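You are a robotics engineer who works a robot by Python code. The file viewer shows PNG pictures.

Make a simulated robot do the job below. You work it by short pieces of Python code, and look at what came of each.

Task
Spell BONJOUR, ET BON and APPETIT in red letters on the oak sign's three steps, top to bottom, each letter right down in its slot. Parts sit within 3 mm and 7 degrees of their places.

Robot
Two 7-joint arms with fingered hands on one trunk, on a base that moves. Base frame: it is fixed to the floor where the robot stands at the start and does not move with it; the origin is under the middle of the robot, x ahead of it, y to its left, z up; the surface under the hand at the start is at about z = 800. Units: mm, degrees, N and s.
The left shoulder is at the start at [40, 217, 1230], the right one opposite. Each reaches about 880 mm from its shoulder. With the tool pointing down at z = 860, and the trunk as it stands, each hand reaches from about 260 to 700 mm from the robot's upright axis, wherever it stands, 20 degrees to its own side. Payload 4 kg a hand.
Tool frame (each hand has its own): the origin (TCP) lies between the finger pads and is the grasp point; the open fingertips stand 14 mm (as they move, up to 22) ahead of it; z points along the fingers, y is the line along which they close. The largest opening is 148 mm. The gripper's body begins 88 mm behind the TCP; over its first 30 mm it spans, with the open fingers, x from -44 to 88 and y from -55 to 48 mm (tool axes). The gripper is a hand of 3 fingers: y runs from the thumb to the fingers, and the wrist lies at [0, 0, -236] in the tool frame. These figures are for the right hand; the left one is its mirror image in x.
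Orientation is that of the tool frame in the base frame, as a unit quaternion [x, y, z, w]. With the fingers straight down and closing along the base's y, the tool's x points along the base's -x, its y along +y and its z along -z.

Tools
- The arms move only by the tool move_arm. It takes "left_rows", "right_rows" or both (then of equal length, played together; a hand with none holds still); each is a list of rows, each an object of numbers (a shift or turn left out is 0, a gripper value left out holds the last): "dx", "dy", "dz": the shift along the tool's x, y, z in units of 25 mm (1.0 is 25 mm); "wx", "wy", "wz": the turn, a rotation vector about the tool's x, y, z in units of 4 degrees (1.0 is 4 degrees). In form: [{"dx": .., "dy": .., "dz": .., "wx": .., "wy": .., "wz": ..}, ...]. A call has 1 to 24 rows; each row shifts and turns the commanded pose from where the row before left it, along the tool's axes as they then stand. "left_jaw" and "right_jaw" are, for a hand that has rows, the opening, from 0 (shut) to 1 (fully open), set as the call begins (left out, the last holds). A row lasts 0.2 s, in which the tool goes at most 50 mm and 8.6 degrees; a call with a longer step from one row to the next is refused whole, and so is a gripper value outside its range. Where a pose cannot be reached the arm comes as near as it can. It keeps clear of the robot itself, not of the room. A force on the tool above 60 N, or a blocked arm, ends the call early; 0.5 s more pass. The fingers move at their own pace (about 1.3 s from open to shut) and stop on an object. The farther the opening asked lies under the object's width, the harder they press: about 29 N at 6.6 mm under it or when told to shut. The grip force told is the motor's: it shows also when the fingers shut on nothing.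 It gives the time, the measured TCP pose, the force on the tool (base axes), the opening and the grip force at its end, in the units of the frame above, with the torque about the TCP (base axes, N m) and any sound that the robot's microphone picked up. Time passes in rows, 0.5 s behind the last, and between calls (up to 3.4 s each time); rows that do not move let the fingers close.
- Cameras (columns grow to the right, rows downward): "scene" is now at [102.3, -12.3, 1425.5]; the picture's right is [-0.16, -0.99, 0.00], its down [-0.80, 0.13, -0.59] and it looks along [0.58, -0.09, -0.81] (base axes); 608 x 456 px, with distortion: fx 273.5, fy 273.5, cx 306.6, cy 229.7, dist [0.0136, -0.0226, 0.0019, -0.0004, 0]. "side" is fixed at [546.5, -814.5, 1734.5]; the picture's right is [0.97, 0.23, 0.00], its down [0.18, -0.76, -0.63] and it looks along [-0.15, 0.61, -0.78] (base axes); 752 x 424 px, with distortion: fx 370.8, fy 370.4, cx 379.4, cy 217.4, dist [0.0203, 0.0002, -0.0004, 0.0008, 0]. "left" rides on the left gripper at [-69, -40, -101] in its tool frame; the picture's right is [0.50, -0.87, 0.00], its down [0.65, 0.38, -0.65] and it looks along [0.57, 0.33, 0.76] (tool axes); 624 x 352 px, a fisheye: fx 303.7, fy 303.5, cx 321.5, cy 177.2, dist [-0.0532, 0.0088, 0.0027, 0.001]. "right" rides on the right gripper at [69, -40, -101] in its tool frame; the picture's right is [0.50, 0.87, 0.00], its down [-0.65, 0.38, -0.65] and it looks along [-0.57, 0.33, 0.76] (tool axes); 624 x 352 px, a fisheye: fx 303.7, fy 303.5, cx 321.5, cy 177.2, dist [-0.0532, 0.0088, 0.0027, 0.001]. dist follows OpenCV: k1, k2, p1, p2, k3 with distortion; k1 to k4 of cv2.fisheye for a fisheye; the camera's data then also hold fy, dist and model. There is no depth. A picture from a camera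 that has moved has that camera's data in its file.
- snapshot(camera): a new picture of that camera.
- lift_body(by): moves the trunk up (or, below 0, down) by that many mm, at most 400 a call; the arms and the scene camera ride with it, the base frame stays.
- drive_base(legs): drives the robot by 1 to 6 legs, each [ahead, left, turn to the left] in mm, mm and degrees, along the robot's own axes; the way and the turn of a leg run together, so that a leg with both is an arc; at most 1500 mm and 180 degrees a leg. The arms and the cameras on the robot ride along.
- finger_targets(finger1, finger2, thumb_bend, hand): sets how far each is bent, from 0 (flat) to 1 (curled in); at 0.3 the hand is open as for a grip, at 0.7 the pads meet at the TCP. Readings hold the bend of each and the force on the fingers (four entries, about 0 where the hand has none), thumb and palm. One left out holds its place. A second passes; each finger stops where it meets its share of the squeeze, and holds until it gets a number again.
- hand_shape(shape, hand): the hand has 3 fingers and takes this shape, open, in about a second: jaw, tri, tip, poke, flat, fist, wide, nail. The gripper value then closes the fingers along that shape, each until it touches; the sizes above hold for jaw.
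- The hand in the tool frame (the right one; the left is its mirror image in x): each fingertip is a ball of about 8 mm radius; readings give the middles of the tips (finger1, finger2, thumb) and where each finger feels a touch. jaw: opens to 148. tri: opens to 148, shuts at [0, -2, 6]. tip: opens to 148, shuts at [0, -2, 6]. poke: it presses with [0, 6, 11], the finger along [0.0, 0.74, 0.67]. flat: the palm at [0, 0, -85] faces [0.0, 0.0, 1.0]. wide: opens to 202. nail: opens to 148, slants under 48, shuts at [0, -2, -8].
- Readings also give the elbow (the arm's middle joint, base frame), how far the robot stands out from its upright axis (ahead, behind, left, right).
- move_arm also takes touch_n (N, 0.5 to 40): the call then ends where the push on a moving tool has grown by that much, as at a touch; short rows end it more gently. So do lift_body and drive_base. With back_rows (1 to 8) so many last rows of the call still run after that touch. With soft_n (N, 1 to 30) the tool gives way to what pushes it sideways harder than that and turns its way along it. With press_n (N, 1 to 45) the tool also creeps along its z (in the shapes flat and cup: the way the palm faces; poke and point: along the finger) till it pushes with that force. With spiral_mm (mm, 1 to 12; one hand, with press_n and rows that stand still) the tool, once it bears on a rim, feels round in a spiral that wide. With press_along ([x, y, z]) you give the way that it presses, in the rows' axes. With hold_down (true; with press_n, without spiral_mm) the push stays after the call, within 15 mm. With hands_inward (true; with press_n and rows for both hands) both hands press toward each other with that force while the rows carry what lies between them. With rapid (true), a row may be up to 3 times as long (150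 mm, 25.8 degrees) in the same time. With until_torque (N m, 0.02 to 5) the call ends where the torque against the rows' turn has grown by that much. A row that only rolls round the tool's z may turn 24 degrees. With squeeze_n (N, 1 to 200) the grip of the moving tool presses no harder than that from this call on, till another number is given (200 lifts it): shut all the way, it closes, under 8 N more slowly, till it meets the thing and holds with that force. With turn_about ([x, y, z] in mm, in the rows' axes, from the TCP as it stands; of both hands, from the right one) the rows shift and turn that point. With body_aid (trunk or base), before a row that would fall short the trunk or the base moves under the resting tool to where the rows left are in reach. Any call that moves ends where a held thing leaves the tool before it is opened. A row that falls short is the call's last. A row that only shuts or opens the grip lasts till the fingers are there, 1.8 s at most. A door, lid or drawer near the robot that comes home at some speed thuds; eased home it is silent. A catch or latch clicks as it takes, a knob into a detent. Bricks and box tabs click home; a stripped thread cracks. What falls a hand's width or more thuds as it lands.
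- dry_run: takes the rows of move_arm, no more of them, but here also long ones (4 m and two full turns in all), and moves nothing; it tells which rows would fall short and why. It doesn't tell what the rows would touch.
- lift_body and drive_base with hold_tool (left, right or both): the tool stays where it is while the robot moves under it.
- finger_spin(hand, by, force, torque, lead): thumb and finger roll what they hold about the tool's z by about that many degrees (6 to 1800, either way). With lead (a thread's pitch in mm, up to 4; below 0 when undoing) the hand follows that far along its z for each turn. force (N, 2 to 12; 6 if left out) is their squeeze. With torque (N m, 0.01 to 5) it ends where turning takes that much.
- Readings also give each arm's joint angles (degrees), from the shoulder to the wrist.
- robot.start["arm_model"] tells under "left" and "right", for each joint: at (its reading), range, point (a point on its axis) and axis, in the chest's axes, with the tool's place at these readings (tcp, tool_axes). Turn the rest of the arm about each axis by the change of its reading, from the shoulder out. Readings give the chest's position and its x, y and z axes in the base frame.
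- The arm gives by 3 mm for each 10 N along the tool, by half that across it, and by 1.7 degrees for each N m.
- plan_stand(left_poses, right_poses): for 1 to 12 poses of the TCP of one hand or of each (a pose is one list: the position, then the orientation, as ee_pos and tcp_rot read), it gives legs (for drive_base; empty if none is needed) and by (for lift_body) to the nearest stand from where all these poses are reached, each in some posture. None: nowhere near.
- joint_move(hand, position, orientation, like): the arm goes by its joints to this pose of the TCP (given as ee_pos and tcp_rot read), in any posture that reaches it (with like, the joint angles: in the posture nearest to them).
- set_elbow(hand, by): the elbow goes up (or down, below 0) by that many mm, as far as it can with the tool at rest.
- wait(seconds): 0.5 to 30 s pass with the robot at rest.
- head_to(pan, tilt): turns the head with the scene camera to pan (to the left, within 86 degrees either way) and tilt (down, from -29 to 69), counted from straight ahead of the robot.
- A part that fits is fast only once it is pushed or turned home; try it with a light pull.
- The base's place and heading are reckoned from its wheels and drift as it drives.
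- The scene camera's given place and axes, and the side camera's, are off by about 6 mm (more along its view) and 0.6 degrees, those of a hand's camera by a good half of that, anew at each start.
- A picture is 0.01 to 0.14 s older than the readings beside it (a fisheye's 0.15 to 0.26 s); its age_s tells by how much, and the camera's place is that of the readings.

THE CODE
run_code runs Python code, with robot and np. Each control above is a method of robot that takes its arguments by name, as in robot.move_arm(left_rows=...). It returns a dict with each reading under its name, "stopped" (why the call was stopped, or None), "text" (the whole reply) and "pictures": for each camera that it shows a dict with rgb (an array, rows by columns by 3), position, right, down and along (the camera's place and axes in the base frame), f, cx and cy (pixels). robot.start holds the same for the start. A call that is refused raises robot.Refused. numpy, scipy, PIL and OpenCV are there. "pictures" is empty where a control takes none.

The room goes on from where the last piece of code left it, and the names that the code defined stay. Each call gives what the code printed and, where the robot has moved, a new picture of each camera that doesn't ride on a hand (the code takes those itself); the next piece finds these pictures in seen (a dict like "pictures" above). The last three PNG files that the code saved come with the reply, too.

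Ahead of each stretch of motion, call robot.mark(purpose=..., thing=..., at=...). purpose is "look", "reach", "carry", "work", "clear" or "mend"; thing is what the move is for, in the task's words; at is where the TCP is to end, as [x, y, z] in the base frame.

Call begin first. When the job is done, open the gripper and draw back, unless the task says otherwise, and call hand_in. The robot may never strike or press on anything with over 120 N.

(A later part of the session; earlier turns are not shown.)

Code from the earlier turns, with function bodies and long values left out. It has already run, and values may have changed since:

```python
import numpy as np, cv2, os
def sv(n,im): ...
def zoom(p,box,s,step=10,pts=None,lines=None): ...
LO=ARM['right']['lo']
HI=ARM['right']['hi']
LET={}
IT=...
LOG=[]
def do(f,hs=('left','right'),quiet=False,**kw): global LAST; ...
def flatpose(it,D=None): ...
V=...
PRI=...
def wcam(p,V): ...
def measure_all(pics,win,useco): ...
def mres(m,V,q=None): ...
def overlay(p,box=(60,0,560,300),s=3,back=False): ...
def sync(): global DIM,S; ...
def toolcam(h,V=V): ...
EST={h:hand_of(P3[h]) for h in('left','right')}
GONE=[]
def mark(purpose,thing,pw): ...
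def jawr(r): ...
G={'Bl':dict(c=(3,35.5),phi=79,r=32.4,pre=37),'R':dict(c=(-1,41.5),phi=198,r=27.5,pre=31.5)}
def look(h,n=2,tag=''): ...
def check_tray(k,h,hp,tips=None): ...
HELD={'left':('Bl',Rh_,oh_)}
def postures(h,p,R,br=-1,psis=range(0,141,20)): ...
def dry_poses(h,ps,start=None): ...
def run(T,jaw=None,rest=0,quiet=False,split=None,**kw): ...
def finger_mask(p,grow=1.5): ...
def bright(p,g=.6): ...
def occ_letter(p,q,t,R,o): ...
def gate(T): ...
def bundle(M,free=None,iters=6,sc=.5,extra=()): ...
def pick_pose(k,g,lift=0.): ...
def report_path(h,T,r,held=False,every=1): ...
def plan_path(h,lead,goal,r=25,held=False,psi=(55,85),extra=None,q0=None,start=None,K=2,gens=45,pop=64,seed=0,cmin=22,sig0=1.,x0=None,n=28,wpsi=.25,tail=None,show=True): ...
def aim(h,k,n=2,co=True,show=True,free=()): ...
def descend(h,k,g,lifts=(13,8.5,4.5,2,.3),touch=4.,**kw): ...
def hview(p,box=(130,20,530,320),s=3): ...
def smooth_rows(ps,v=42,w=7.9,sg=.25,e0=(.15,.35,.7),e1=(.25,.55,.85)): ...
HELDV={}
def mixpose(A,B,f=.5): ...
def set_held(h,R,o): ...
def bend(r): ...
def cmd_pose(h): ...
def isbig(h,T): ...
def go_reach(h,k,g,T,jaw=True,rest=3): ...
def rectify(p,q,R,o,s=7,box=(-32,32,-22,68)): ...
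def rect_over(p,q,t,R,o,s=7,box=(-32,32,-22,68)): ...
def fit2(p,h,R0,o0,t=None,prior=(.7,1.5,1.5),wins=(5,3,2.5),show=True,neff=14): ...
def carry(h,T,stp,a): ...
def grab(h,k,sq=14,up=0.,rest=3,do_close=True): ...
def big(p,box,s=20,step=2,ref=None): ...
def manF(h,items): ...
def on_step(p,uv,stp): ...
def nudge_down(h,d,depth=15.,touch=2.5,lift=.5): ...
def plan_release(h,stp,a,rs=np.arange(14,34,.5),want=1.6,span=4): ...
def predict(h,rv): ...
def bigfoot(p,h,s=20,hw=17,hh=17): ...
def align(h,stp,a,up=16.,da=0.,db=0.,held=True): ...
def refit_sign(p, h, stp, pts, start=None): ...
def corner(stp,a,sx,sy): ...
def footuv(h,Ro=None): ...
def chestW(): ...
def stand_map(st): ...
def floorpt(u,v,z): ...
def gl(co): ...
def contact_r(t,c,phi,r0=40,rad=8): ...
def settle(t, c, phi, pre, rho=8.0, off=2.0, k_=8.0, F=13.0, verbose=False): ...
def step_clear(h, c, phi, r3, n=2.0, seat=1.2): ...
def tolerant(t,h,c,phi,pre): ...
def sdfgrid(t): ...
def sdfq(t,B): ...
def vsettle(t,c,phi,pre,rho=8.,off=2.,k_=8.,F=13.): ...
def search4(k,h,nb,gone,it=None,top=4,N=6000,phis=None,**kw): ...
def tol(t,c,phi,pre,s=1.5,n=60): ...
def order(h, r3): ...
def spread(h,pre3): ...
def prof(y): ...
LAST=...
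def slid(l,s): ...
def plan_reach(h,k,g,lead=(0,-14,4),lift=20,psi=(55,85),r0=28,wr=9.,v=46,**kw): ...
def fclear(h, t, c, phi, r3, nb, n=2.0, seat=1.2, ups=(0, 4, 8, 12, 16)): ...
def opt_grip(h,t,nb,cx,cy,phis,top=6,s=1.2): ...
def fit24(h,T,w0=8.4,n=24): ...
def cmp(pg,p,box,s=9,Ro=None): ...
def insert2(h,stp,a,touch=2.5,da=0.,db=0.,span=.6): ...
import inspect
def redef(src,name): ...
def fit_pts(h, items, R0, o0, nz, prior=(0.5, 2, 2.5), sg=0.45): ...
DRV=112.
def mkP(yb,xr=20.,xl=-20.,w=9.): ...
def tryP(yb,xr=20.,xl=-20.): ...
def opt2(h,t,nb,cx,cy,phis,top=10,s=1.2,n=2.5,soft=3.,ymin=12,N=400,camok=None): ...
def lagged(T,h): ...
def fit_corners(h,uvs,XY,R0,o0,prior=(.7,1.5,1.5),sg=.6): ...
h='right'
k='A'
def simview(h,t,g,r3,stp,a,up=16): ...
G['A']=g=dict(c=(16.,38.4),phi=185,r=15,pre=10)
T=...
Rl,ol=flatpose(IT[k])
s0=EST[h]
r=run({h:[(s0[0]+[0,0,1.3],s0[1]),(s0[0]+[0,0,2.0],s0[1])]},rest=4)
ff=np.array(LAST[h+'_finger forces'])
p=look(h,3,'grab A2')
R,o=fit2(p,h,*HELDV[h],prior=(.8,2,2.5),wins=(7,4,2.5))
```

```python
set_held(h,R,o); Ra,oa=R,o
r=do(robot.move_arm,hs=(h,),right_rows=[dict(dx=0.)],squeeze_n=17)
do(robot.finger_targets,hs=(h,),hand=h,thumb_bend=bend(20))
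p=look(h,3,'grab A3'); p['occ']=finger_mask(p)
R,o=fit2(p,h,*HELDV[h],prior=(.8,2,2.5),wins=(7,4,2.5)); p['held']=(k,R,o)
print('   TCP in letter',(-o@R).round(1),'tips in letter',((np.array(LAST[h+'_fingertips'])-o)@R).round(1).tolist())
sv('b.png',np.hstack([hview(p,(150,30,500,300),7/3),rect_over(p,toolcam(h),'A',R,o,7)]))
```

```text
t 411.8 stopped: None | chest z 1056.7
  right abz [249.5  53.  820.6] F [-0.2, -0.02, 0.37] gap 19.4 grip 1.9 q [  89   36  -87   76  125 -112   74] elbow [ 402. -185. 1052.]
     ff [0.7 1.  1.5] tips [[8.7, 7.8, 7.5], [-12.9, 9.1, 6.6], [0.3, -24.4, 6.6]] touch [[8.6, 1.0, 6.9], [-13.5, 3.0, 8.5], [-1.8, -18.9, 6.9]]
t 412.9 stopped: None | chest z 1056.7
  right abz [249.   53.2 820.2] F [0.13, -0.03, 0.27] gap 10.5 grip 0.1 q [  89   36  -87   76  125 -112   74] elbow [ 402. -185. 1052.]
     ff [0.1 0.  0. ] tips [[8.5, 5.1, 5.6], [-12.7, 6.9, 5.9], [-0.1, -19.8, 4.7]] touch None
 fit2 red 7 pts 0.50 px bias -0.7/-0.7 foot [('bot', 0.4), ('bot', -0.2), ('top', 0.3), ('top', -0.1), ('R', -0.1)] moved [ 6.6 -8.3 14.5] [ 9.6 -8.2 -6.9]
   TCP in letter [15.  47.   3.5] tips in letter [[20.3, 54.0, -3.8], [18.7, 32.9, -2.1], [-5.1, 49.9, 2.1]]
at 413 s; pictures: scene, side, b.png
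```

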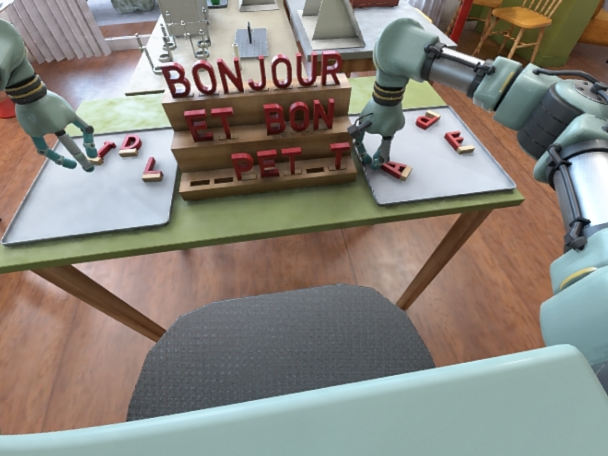

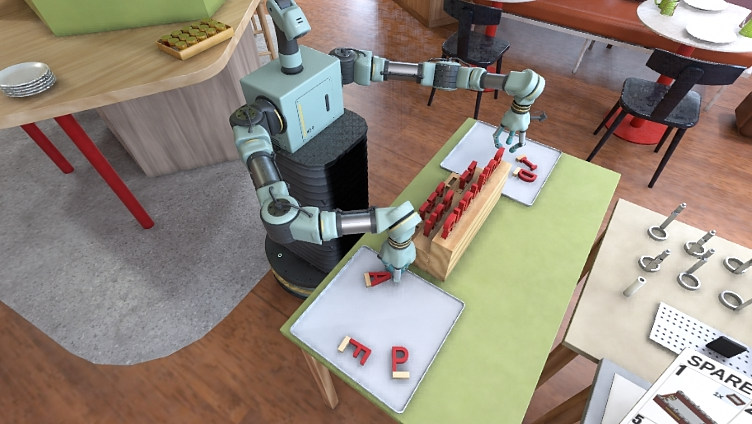

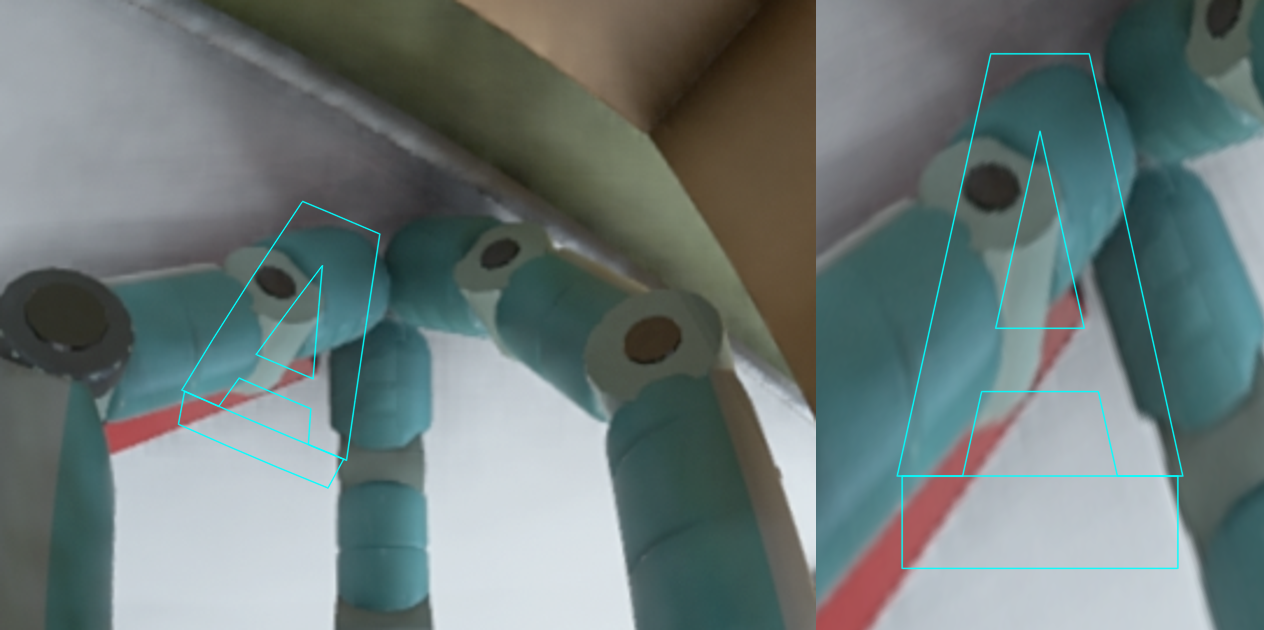

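```python
del HELD[h]; GONE.remove('A')
print([(q_['id'],q_['cam'][0],q_['tag'],round(q_['t'],1),q_['held'][0] if 'held' in q_ else '') for q_ in LOG if q_['cam'] in('left','right') and q_['id']>20])
```

```text
[(21, 'l', 'overB', 29.0, ''), (22, 'l', 'overB', 36.4, ''), (23, 'l', 'preB', 37.9, 'Bl'), (24, 'l', 'preB2', 38.7, 'Bl'), (25, 'l', 'inB', 42.2, 'Bl'), (26, 'l', '', 44.0, ''), (27, 'r', '', 49.0, ''), (28, 'r', 'aim R', 50.4, ''), (29, 'r', 'aim R', 51.8, ''), (30, 'r', 'held', 52.9, 'R'), (31, 'r', '', 58.5, 'R'), (32, 'r', '', 61.3, 'R'), (33, 'r', '', 63.3, ''), (34, 'r', 'aim U', 69.3, ''), (35, 'r', 'aim U', 70.8, ''), (36, 'r', 'grab U', 72.2, 'U'), (37, 'r', 'slot', 78.6, 'U'), (38, 'r', 'slot', 80.6, 'U'), (39, 'r', '', 80.6, ''), (40, 'r', 'slot', 82.2, 'U'), (41, 'r', '', 82.2, ''), (42, 'r', 'slot', 83.4, 'U'), (43, 'r', 'slot', 86.2, 'U'), (44, 'r', '', 88.3, ''), (45, 'r', 'aim Nr', 93.8, ''), (46, 'r', '', 96.1, 'Nr'), (47, 'r', 'grab Nr', 99.0, 'Nr'), (48, 'r', 'slot', 105.8, 'Nr'), (49, 'r', 'slot', 106.9, 'Nr'), (50, 'r', 'slot', 109.6, 'Nr'), (51, 'r', '', 112.3, ''), (52, 'l', 'aim J', 119.6, ''), (53, 'l', 'grab J', 123.8, 'J'), (54, 'l', 'grab J', 125.2, 'J'), (55, 'l', 'slot', 130.8, 'J'), (56, 'l', '', 130.8, ''), (57, 'l', 'slot', 131.7, 'J'), (58, 'l', 'slot', 134.3, 'J'), (59, 'l', '', 136.2, ''), (60, 'l', 'aim On', 140.9, ''), (61, 'l', 'grab On', 144.1, 'On'), (62, 'l', 'grab On', 146.8, 'On'), (63, 'l', 'slot', 152.7, 'On'), (64, 'l', 'slot', 154.4, 'On'), (65, 'l', '', 154.4, ''), (66, 'l', 'slot', 156.0, 'On'), (67, 'l', 'slot', 157.8, 'On'), (68, 'l', '', 157.8, ''), (69, 'l', 'slot', 161.1, 'On'), (70, 'l', '', 163.3, ''), (71, 'l', 'aim Of', 169.4, ''), (72, 'l', 'grab Of', 173.3, 'Of'), (73, 'l', 'slot', 180.0, 'Of'), (74,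 'l', '', 180.0, ''), (75, 'l', 'slot', 181.8, 'Of'), (76, 'l', '', 182.8, ''), (77, 'l', 'slot', 185.6, 'Of'), (78, 'l', 'ins', 188.6, ''), (79, 'l', 'after Of', 190.2, ''), (80, 'r', 'aim Tr', 190.2, ''), (81, 'r', 'grab Tr', 193.7, 'Tr'), (82, 'l', 'stand2', 200.4, ''), (83, 'r', 'stand2', 200.4, ''), (85, 'l', 'aim E2', 207.0, ''), (86, 'l', 'grab E2', 211.3, 'E2'), (87, 'l', 'slot', 216.6, 'E2'), (88, 'l', 'slot', 216.6, 'E2'), (89, 'l', 'slot', 218.5, 'E2'), (90, 'l', 'ins', 221.2, ''), (91, 'l', 'slot', 221.2, 'E2'), (92, 'l', 'after E2', 224.5, ''), (94, 'r', 'slot', 236.0, 'Tr'), (95, 'r', 'ins', 239.0, ''), (96, 'r', 'after Tr', 241.3, ''), (97, 'r', 'aim Br', 247.1, ''), (98, 'r', 'grab Br', 251.1, 'Br'), (99, 'r', 'slot', 257.0, 'Br'), (100, 'r', 'ins', 260.3, ''), (101, 'l', 'aim Nl', 269.2, ''), (102, 'l', 'aim Nl', 272.0, ''), (103, 'l', 'grab Nl', 274.5, 'Nl'), (104, 'l', 'slot', 280.9, 'Nl'), (105, 'l', 'ins', 282.9, ''), (106, 'l', 'slot', 282.9, 'Nl'), (107, 'l', 'ins', 286.1, ''), (108, 'r', 'aim Or', 294.6, ''), (109, 'r', 'grab Or', 298.0, 'Or'), (110, 'r', 'slot', 303.5, 'Or'), (111, 'r', 'slot', 303.5, 'Or'), (112, 'r', 'slot', 304.8, 'Or'), (113, 'r', 'slot', 305.9, 'Or'), (114, 'r', 'ins', 309.0, ''), (115, 'r', 'after Or', 311.1, ''), (116, 'l', 'aim T2', 315.5, ''), (117, 'l', 'grab T2', 319.2, 'T2'), (118, 'l', 'slot', 325.9, 'T2'), (119, 'l', 'slot', 327.0, 'T2'), (120, 'l', 'ins', 329.0, ''), (121, 'l', 'slot', 329.0, 'T2'), (122, 'l', 'ins', 331.9, ''), (123, 'l', 'after T2', 334.4, ''), (124, 'l', 'aim E1', 340.6, ''), (125, 'l', 'grab E1', 343.9, 'E1'), (126, 'l', 'slot', 348.6, 'E1'), (127, 'l', 'slot', 349.6, 'E1'), (128, 'l', 'slot', 351.2, 'E1'), (129, 'l', 'slot', 354.3, 'E1'), (130, 'l', 'after E1', 357.4, ''), (131, 'l', 'aim T1',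 362.3, ''), (132, 'l', 'grab T1', 365.1, 'T1'), (133, 'l', 'slot', 371.0, 'T1'), (134, 'l', 'slot', 372.1, 'T1'), (135, 'l', 'slot', 375.7, 'T1'), (136, 'l', 'after T1', 378.0, ''), (137, 'r', 'aim P2', 382.4, ''), (138, 'r', 'aim P2', 382.4, ''), (139, 'r', 'grab P2', 386.6, 'P2'), (140, 'r', 'slot', 392.8, 'P2'), (141, 'r', 'slot', 396.6, 'P2'), (142, 'r', 'after P2', 399.3, ''), (143, 'r', 'aim A', 405.9, ''), (144, 'r', 'grab A', 409.4, 'A'), (145, 'r', 'grab A2', 411.0, 'A'), (146, 'r', 'grab A3', 412.9, 'A')]
at 413 s; pictures: none, as the robot has not moved
```

```python
byid={q_['id']:q_ for q_ in LOG}
def creep(i,j):
    a_,b_=byid[i],byid[j]; k_,R_,o_=a_['held'][:3]; t=IT[k_][0]; q=toolcam(a_['cam']); s=6; box=(-26,26,-16,66)
    A_,B_=[rectify(x,q,R_,o_,s,box).astype(np.float32) for x in (a_,b_)]
    f=lambda im:cv2.GaussianBlur((im[...,0]-im[...,1])/(im.sum(-1)+20),(0,0),2)
    A_,B_=f(A_),f(B_); m=np.zeros(A_.shape,np.uint8)
    for L in LET[t]: cv2.polylines(m,[np.round(np.c_[np.array(L)[:,0]-box[0],box[3]-np.array(L)[:,1]]*s).astype(np.int32)],True,1,14)
    occ=rectify(dict(a_,rgb=(finger_mask(a_,0)[...,None]*np.ones(3)*255).astype(np.uint8)),q,R_,o_,s,box)[...,0]>10; m[occ]=0
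    gy,gx=np.gradient((A_+B_)/2); ys,xs=np.nonzero(m); J=np.c_[gx[ys,xs],gy[ys,xs],-(ys-ys.mean())*gx[ys,xs]/s+(xs-xs.mean())*gy[ys,xs]/s,A_[ys,xs],np.ones(len(ys))]; d=(A_-B_)[ys,xs]; w=np.ones(len(d))
    for it in range(8):
        x=np.linalg.lstsq(J*w[:,None],d*w,rcond=None)[0]; r_=d-J@x; w=1/np.sqrt(1+(r_/(1.5*np.median(np.abs(r_))+1e-6))**2)
    print(k_,i,j,'dt %.1f'%(b_['t']-a_['t']),'right %.2f down %.2f mm, rot %.2f deg'%(x[0]/s,x[1]/s,np.degrees(x[2]/s)))
for i,j in ((125,126),(126,127),(127,128),(126,128),(86,87),(87,89),(48,49),(47,48),(55,57),(54,55),(63,64),(73,75),(73,77),(110,112),(110,113),(103,104),(139,140),(118,119),(133,134)): creep(i,j)
```

```text
E1 125 126 dt 4.7 right -1.36 down -0.20 mm, rot 0.05 deg
E1 126 127 dt 1.0 right -0.13 down 0.11 mm, rot -0.04 deg
E1 127 128 dt 1.6 right -0.05 down -0.01 mm, rot -0.14 deg
E1 126 128 dt 2.6 right -0.26 down 0.13 mm, rot 0.21 deg
E2 86 87 dt 5.3 right -0.49 down 0.59 mm, rot 2.92 deg
E2 87 89 dt 1.9 right -0.04 down -0.01 mm, rot -0.15 deg
Nr 48 49 dt 1.1 right -0.18 down 0.42 mm, rot 1.10 deg
Nr 47 48 dt 6.8 right 0.69 down -0.29 mm, rot 0.22 deg
J 55 57 dt 0.9 right 0.01 down -0.03 mm, rot 0.02 deg
J 54 55 dt 5.6 right 0.14 down -0.86 mm, rot -1.00 deg
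On 63 64 dt 1.7 right -0.67 down 0.22 mm, rot 0.74 deg
Of 73 75 dt 1.8 right 1.64 down 0.45 mm, rot -1.83 deg
Of 73 77 dt 5.6 right 1.56 down 0.14 mm, rot -0.40 deg
Or 110 112 dt 1.3 right -0.08 down 0.04 mm, rot -0.25 deg
Or 110 113 dt 2.4 right -0.12 down 0.04 mm, rot -0.61 deg
Nl 103 104 dt 6.4 right -0.11 down 0.06 mm, rot 0.58 deg
P2 139 140 dt 6.2 right 0.01 down -0.13 mm, rot 0.59 deg
T2 118 119 dt 1.1 right 0.03 down 0.14 mm, rot 0.37 deg
T1 133 134 dt 1.1 right -0.01 down -0.00 mm, rot 0.40 deg
at 413 s; pictures: none, as the robot has not moved
```

```python
for i,j in ((104,106),(104,107),(37,38),(38,40),(40,42),(42,43),(49,50),(57,58),(89,91),(128,129),(64,66),(66,67),(67,69),(75,77),(113,114)):
    creep(i,j); print('      F',byid[i].get('F') if not isinstance(byid[i].get('F'),list) else '', np.round(byid[i]['tips'],1).tolist(),'->',np.round(byid[j]['tips'],1).tolist())
sv('a.png',np.vstack([np.hstack([zoom(bright(byid[i],.7),(190,70,410,260),2.4,0) for i in row]) for row in ((144,145,146),(104,106,107))]))
```

```text
Nl 104 106 dt 2.0 right -0.21 down 0.01 mm, rot 0.74 deg
      F  [[-40.3, 21.0, 6.0], [6.6, -0.1, 4.5], [0.0, -8.8, 3.6]] -> [[-40.3, 21.0, 6.0], [6.6, -0.1, 4.5], [0.0, -8.8, 3.6]]
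Nl 104 107 dt 5.2 right 0.06 down -0.29 mm, rot 0.19 deg
      F  [[-40.3, 21.0, 6.0], [6.6, -0.1, 4.5], [0.0, -8.8, 3.6]] -> [[-40.3, 21.0, 6.0], [6.6, -0.1, 4.5], [0.0, -8.8, 3.6]]
U 37 38 dt 2.0 right 0.04 down -0.52 mm, rot -0.76 deg
      F None [[5.9, 5.6, 4.2], [-5.1, 5.1, 3.2], [-0.4, -15.4, 5.5]] -> [[5.9, 5.6, 4.2], [-5.1, 5.1, 3.2], [-0.4, -15.4, 5.5]]
U 38 40 dt 1.6 right 0.58 down -0.92 mm, rot -2.46 deg
      F None [[5.9, 5.6, 4.2], [-5.1, 5.1, 3.2], [-0.4, -15.4, 5.5]] -> [[6.1, 4.0, 4.1], [-4.1, 5.5, 3.9], [-0.4, -15.4, 5.5]]
U 40 42 dt 1.2 right -0.30 down 0.31 mm, rot 0.91 deg
      F None [[6.1, 4.0, 4.1], [-4.1, 5.5, 3.9], [-0.4, -15.4, 5.5]] -> [[6.1, 4.0, 4.1], [-5.4, 5.1, 4.0], [-0.4, -15.4, 5.5]]
U 42 43 dt 2.8 right 0.32 down -0.20 mm, rot -0.46 deg
      F None [[6.1, 4.0, 4.1], [-5.4, 5.1, 4.0], [-0.4, -15.4, 5.5]] -> [[6.1, 4.0, 4.1], [-4.2, 4.9, 4.4], [-0.4, -15.4, 5.5]]
Nr 49 50 dt 2.7 right 0.08 down -0.57 mm, rot -0.87 deg
      F None [[37.5, 22.6, 5.9], [-7.0, 0.1, 1.5], [0.2, -10.7, 4.1]] -> [[37.8, 22.3, 5.4], [-7.0, 0.1, 1.5], [0.2, -10.7, 4.1]]
J 57 58 dt 2.6 right -0.27 down -1.08 mm, rot 0.91 deg
      F  [[-12.9, 5.8, 6.5], [5.8, 1.0, 4.7], [-0.8, -8.8, 4.3]] -> [[-12.9, 5.8, 6.5], [5.8, 1.0, 4.7], [-0.8, -8.8, 4.3]]
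E2 89 91 dt 2.7 right -0.07 down -0.39 mm, rot 1.18 deg
      F  [[-6.5, 3.4, 2.5], [33.8, 21.2, 6.0], [0.1, -6.1, 5.7]] -> [[-6.5, 3.4, 2.5], [34.5, 20.6, 6.2], [0.1, -6.1, 5.7]]
E1 128 129 dt 3.1 right -0.28 down -0.78 mm, rot -1.30 deg
      F None [[-5.6, 2.4, 3.8], [32.7, 19.8, 5.6], [0.6, -9.1, 4.6]] -> [[-5.6, 2.4, 3.8], [32.6, 18.8, 6.3], [0.6, -9.1, 4.6]]
On 64 66 dt 1.6 right -0.17 down 0.06 mm, rot -0.06 deg
      F  [[-7.7, 2.5, 4.4], [12.1, 7.9, 5.4], [-0.1, -7.9, 3.6]] -> [[-7.7, 2.5, 4.4], [12.1, 7.9, 5.4], [-0.1, -7.9, 3.6]]
On 66 67 dt 1.8 right -0.08 down 0.62 mm, rot -0.31 deg
      F None [[-7.7, 2.5, 4.4], [12.1, 7.9, 5.4], [-0.1, -7.9, 3.6]] -> [[-7.7, 2.5, 4.4], [12.1, 7.9, 5.4], [-0.1, -7.9, 3.6]]
On 67 69 dt 3.3 right 0.34 down -0.78 mm, rot -0.23 deg
      F None [[-7.7, 2.5, 4.4], [12.1, 7.9, 5.4], [-0.1, -7.9, 3.6]] -> [[-7.7, 2.5, 4.4], [12.1, 7.9, 5.4], [-0.1, -7.9, 3.6]]
Of 75 77 dt 3.8 right 0.64 down -0.08 mm, rot -0.83 deg
      F None [[-7.5, 4.3, 3.5], [12.7, 7.0, 5.1], [-0.2, -8.0, 3.9]] -> [[-7.5, 4.3, 3.5], [12.7, 7.0, 5.1], [-0.2, -8.0, 3.9]]
Or 113 114 dt 3.1 right -0.00 down -0.08 mm, rot -0.09 deg
      F None [[10.1, 6.5, 4.5], [-11.4, 7.1, 6.4], [0.2, -10.4, 5.1]] -> [[10.1, 6.5, 4.5], [-12.5, 7.3, 5.2], [0.2, -10.4, 5.1]]
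at 413 s; pictures: a.png
```

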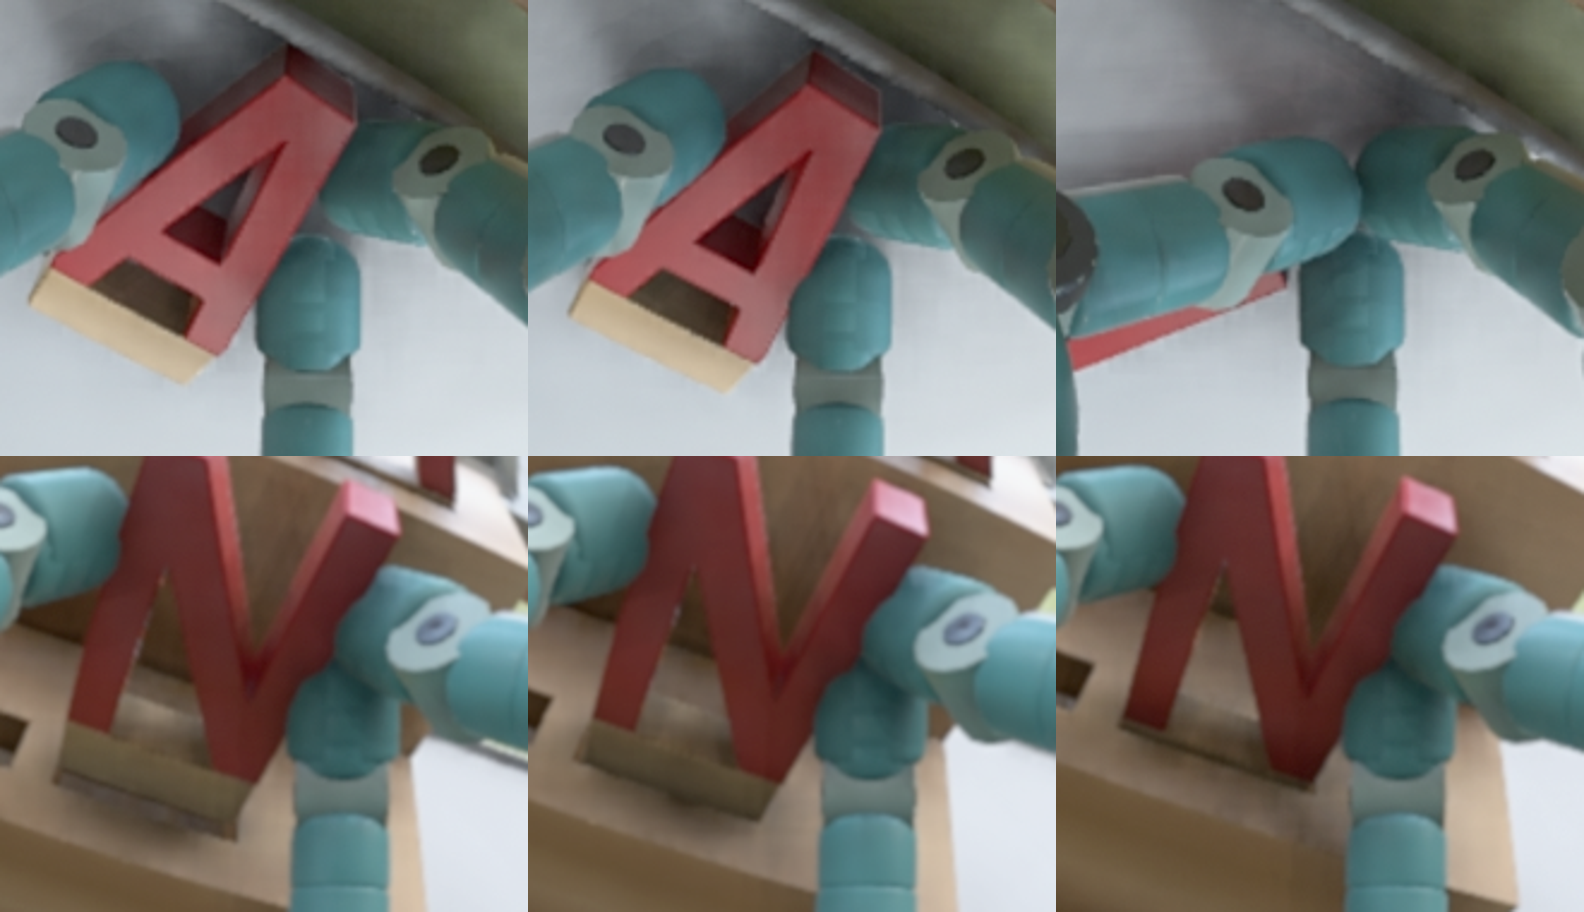

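```python
h='right'; k='Pf'; G['Pf']=g=dict(G['P2'])
IT['A']=('A',305.,5.,53.); V['it_A']=np.array([305.,5.,53.])
EST[h]=s0=cmd_pose(h); gp=pick_pose(k,g,42); gp=(gp[0]-[0,DRV,0],gp[1])
postures(h,*gp,psis=(40,60,80,100))
pl=plan_path(h,[(s0[0]+[2,0,14],s0[1]),(s0[0]+[10,0,26],s0[1])],gp,r=24,psi=(55,85),K=2,wr=8.4,gens=60,cmin=22)
T=smooth_rows(pl['ps'],v=44,w=8.4,e0=(.25,.5,.8),e1=(.2,.45,.8))
Q=report_path(h,T,24,every=1); print(len(T),np.minimum(Q-LO,HI-Q).min(0).round(),np.abs(np.diff(Q,axis=0)).max().round()); print(dry_poses(h,T,EST[h]))
```

```text
psi 40 [  74.   35.  -32.   50.  110. -153.   21.] margin 11.0 clear (130, 91)
  psi 60 [  81.   40.  -55.   50.  116. -136.   14.] margin 28.0 clear (146, 91)
  psi 80 [  90.   43.  -79.   50.  124. -121.    6.] margin 40.0 clear (160, 91)
  psi 100 [ 100.   43. -105.   50.  135. -107.   -1.] margin 29.0 clear (164, 91)
cost 8.1 {'rows': 4.7, 'len': 2.5, 'joints': 0.9} psi 75 extra 0 q [  87   43  -73   51  122 -125    8] x [15  4  4  0  0  2  1  0  2  0  0  0]
0 [252  53 830] z [ 0.   -0.01 -1.  ] [  90   36  -87   76  126 -113   74] psi 88 arm (147, 16) hand (0.3, 'A') err 0
1 [263  54 845] z [ 0.   -0.01 -1.  ] [  91   37  -87   75  128 -115   72] psi 87 arm (151, 33) hand (11.4, 'sign') err 0
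2 [292  58 851] z [ 0. -0. -1.] [  91   39  -85   73  128 -118   63] psi 86 arm (154, 61) hand (21.2, 'A') err 0
3 [328  63 855] z [ 0. -0. -1.] [  90   41  -82   69  128 -120   52] psi 83 arm (156, 88) hand (33.8, 'A') err 0
4 [363  67 857] z [ 0. -0. -1.] [  89   42  -80   64  127 -122   39] psi 81 arm (157, 89) hand (37.0, 'A') err 0
5 [395  70 857] z [ 0. -0. -1.] [  88   43  -77   59  125 -123   27] psi 79 arm (157, 90) hand (40.7, 'table') err 0
6 [418  72 858] z [ 0. -0. -1.] [  88   43  -75   54  124 -124   17] psi 77 arm (157, 90) hand (37.3, 'F') err 0
7 [431  73 859] z [ 0. -0. -1.] [  87   43  -73   52  123 -125   11] psi 76 arm (157, 91) hand (39.8, 'F') err 0
8 [436  74 859] z [ 0. -0. -1.] [  87   42  -73   51  122 -125    8] psi 75 arm (157, 91) hand (36.4, 'F') err 0
9 [79. 59. 60. 49. 36. 39. 98.] 13.0
every row is in reach
at 413 s; pictures: scene, side
```

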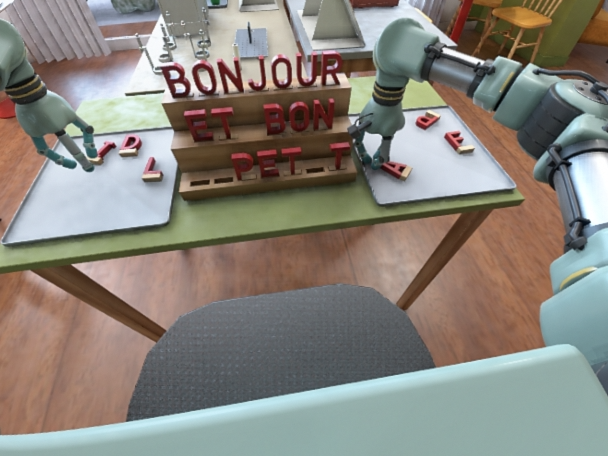

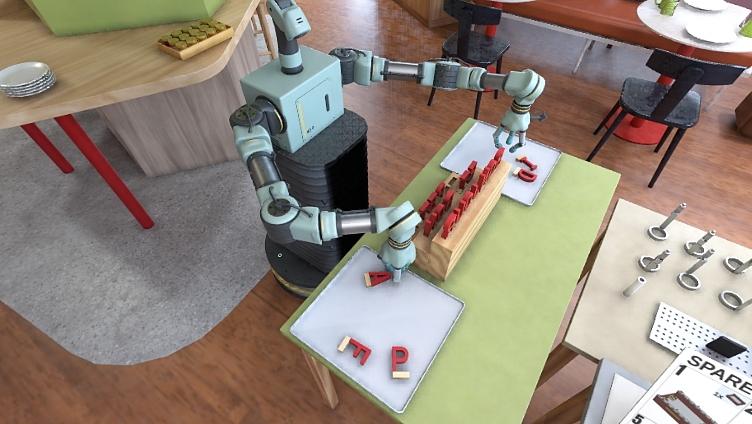

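```python
gate({h:T}); mark('reach','letter P',T[-1][0]); r=run({h:T},**(dict(rapid=True) if isbig(h,T) else {}))
assert not r['stopped']
ODO_FAR=list(LAST['robot x, y, heading']); CH_FAR=chestW(); print(ODO_FAR,CH_FAR[0])
mark('reach','letters P and I',T[-1][0]+[0,DRV,0])
r=do(robot.drive_base,legs=[[DRV,0,0]])
print(LAST['robot x, y, heading'],chestW()[0])
STAND=3; V['stand3']=V['stand2'].copy(); sync()
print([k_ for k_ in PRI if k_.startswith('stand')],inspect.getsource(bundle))
```

```text
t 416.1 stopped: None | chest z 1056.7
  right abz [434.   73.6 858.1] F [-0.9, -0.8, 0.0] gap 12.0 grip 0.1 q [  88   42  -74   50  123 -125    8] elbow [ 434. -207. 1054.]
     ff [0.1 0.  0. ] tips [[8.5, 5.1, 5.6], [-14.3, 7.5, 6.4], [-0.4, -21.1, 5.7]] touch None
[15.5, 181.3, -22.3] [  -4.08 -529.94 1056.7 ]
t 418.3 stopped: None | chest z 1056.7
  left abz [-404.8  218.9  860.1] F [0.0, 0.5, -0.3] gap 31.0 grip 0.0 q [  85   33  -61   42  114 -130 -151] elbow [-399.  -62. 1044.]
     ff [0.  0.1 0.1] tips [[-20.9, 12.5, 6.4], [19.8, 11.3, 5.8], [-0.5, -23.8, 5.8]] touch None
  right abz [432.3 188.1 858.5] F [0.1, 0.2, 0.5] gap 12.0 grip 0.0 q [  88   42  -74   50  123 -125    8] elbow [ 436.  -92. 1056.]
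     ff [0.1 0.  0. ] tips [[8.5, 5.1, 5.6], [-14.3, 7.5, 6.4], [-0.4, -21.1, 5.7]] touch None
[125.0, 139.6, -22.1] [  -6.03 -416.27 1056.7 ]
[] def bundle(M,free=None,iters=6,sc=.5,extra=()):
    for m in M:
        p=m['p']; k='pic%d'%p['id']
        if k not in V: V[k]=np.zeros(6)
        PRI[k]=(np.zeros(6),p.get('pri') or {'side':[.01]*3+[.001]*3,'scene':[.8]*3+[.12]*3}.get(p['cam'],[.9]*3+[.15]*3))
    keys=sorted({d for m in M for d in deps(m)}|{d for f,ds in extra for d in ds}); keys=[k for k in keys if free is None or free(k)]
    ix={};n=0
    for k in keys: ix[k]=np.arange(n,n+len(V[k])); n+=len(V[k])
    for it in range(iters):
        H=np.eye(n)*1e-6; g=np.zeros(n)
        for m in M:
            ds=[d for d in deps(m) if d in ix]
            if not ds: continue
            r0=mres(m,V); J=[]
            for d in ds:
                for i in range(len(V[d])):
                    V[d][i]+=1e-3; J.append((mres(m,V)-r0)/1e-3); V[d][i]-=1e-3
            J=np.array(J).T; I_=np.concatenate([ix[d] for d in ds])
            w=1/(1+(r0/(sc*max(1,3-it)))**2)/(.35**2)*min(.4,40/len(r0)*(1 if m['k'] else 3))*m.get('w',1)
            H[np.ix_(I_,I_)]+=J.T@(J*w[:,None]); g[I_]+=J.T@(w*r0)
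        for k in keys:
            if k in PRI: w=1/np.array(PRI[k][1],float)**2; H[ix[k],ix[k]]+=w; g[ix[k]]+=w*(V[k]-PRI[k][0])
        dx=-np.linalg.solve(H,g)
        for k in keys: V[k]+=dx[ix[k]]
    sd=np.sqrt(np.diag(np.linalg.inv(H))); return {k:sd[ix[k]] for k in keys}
at 418 s; pictures: scene, side
```

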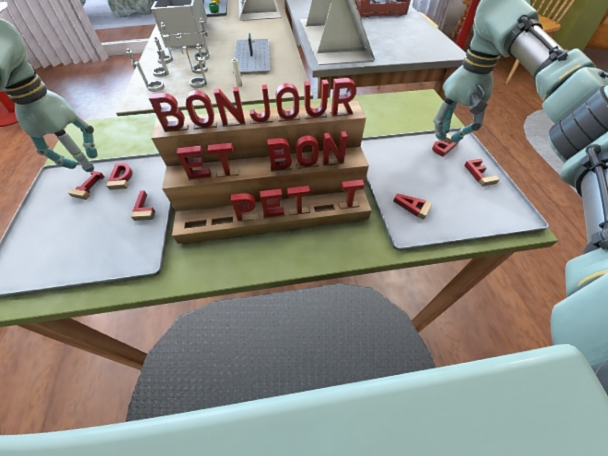

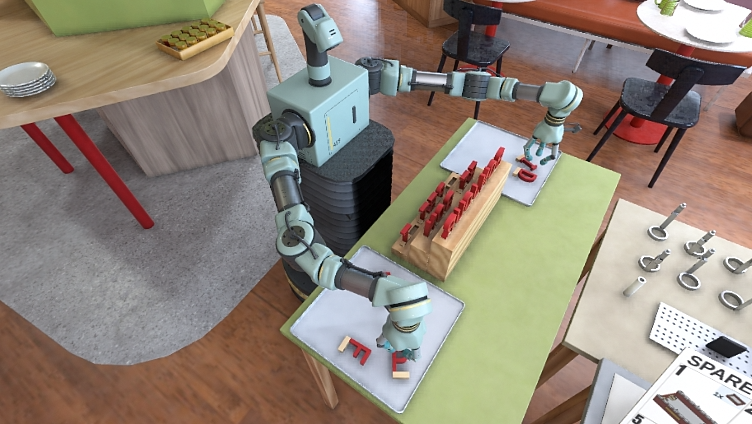

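```python
def refit_stand(st_,extra_gone=(),cams=('left','right','scene')):
    pics=[]
    for c_ in cams:
        p=look(c_,2,'stand%d'%st_); p['gone']=list(GONE)+list(extra_gone); V['pic%d'%p['id']]=np.zeros(6)
        if c_!='scene':
            p['occ']=finger_mask(p)
            if c_ in HELD: occ_letter(p,toolcam(c_),IT[HELD[c_][0]][0],*HELDV[c_])
        pics.append(p)
    key='stand%d'%st_; PRI[key]=(V[key].copy(),[8,8,1.]); fr=lambda d:d==key or d.startswith('pic')
    for i,w in enumerate((6,4,2.5,1.5)):
        ms=measure_all(pics,w,i<2)
        if i>1: ms=[x for x in ms if x['k'] is None or np.median(np.abs(mres(x,V)))<.7]
        sd=bundle(ms,free=fr,iters=4,sc=1. if w>2 else .5); print(w,V[key].round(2),[(x['p']['cam'][0],x['k'],len(x['uv']),round(float(np.median(np.abs(mres(x,V)))),2)) for x in ms])
    sync(); print('sd',sd[key].round(2),[V['pic%d'%p['id']].round(1).tolist() for p in pics],'chest',chestW()[0].round(1)); return pics
pics=refit_stand(3,extra_gone=('A',))
sv('a.png',np.vstack([overlay(p) if True else p['rgb'] for p in pics[:2]]))
```

```text
6 [512.12 -24.23 -22.1 ] [('l', 'L', 114, 0.14), ('s', None, 546, 0.16)]
4 [512.12 -24.16 -22.1 ] [('l', 'L', 118, 0.13), ('s', None, 573, 0.17)]
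2.5 [512.33 -24.02 -22.06] [('l', None, 21, 0.15), ('l', 'L', 116, 0.15), ('l', 'I', 93, 0.28), ('l', 'D', 86, 0.19), ('s', None, 576, 0.17)]
1.5 [512.61 -23.8  -22.04] [('l', None, 21, 0.17), ('l', 'L', 114, 0.14), ('l', 'I', 78, 0.21), ('l', 'D', 78, 0.15), ('r', 'F', 68, 0.17), ('s', None, 576, 0.17)]
sd [0.57 0.63 0.07] [[-0.2, -1.1, 0.6, 0.0, -0.0, 0.0], [-0.5, -1.0, 1.2, -0.0, 0.0, -0.0], [-0.0, -0.0, -0.2, -0.0, -0.1, -0.0]] chest [  -6.  -416.8 1056.7]
at 418 s; pictures: a.png
```

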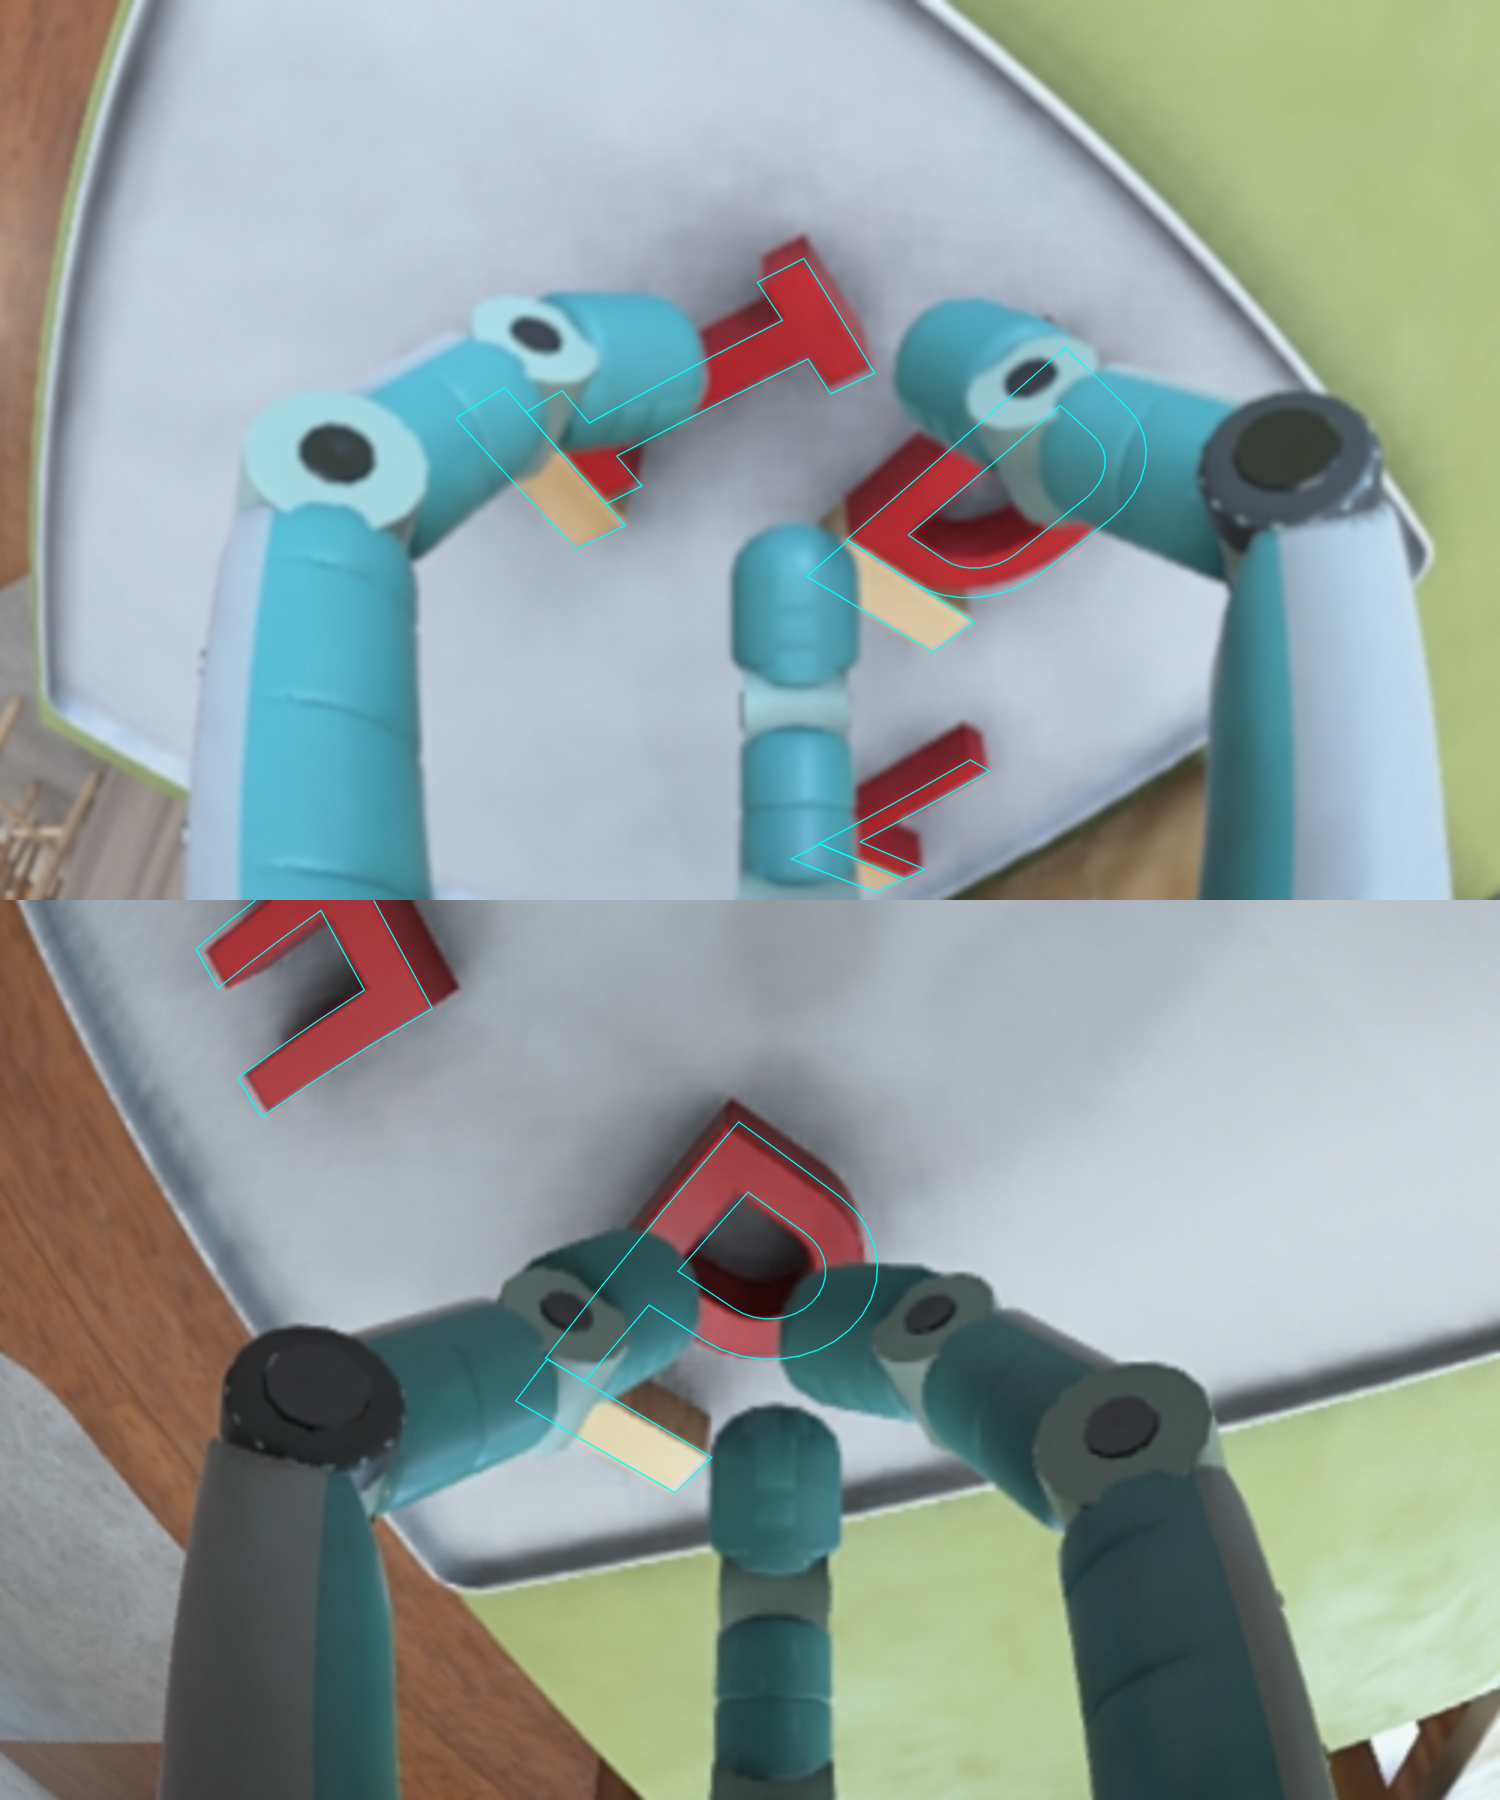

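```python
TT={}
for h,k in (('left','I'),('right','Pf')):
    EST[h]=s0=cmd_pose(h); gp=pick_pose(k,G[k],20); print(h,(gp[0]-s0[0]).round(1))
    TT[h]=[mixpose(s0[::-1],gp[::-1],f)[::-1] for f in (.3,.7,.92,1)]
gate(TT); mark('reach','letters P and I',TT['right'][-1][0])
r=run(TT,jaw={'right':jawr(29)})
spread('right',order('right',(29.6,34.5,26.3)))
ims=[]
for h,k in (('left','I'),('right','Pf')):
    p=aim(h,k); print(check_tray(k,h,pick_pose(k,G[k],1.5))); Rl,ol=flatpose(IT[k]); ims.append(rect_over(p,wcam(p,V),IT[k][0],Rl,ol,9))
sv('b.png',np.hstack(ims))
```

```text
left [  0.1  -0.4 -23.1]
right [  1.6  -1.2 -21. ]
t 419.7 stopped: None | chest z 1056.7
  left abz [-402.2  218.4  837.3] F [-0.2, -0.8, -0.1] gap 31.0 grip 0.1 q [  82   34  -60   43  112 -128 -152] elbow [-399.  -61. 1029.]
     ff [0.  0.  0.1] tips [[-20.9, 12.5, 6.4], [19.8, 11.3, 5.8], [-0.5, -23.8, 5.8]] touch None
  right abz [436.  185.2 835.3] F [-0.1, 0.4, -0.2] gap 41.4 grip 0.1 q [  85   43  -73   51  120 -122    7] elbow [ 439.  -96. 1042.]
     ff [0.1 0.  0.1] tips [[25.6, 14.3, 5.8], [-24.9, 13.7, 5.9], [-0.2, -28.6, 6.6]] touch None
t 420.5 stopped: None | chest z 1056.7
  right abz [436.1 185.2 835.2] F [0.05, -0.13, -0.05] gap 34.0 grip 0.1 q [  85   43  -73   51  120 -122    7] elbow [ 439.  -96. 1042.]
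     ff [0.1 0.1 0. ] tips [[23.3, 13.3, 5.8], [-30.8, 18.6, 5.5], [0.2, -29.7, 5.7]] touch None
 aim [('L', 112, 0.15), ('I', 96, 0.18), ('D', 105, 0.14)] 
   pic [-1.8 -1.8  0.5  0.   0.1  0.2] sd [0.3 0.2 0.2] off plan [-1.6 -0.6 -0.8] [ 0.1 -0.3 -0.1] letter moved {'I': array([-0.1,  0.2, -0.1])}
(array([6.7, 5. , 6.5]), [[-20.9, 38.5, -4.3], [19.8, 39.7, -3.7], [-0.5, 74.8, -3.7]])
 aim [('Pf', 202, 0.25)] 
   pic [-0.2 -0.5 -1.2 -0.1  0.3  0.4] sd [1.3 1.  0.8] off plan [-0.4 -1.2 -0.7] [ 0.1  0.3 -0. ] letter moved {'Pf': array([0.1, 0.7, 1. ])}
(array([2.3, 4.4, 2.8]), [[8.0, 69.9, -3.7], [21.7, 17.3, -3.4], [-30.9, 40.4, -3.6]])
at 421 s; pictures: scene, side, b.png
```

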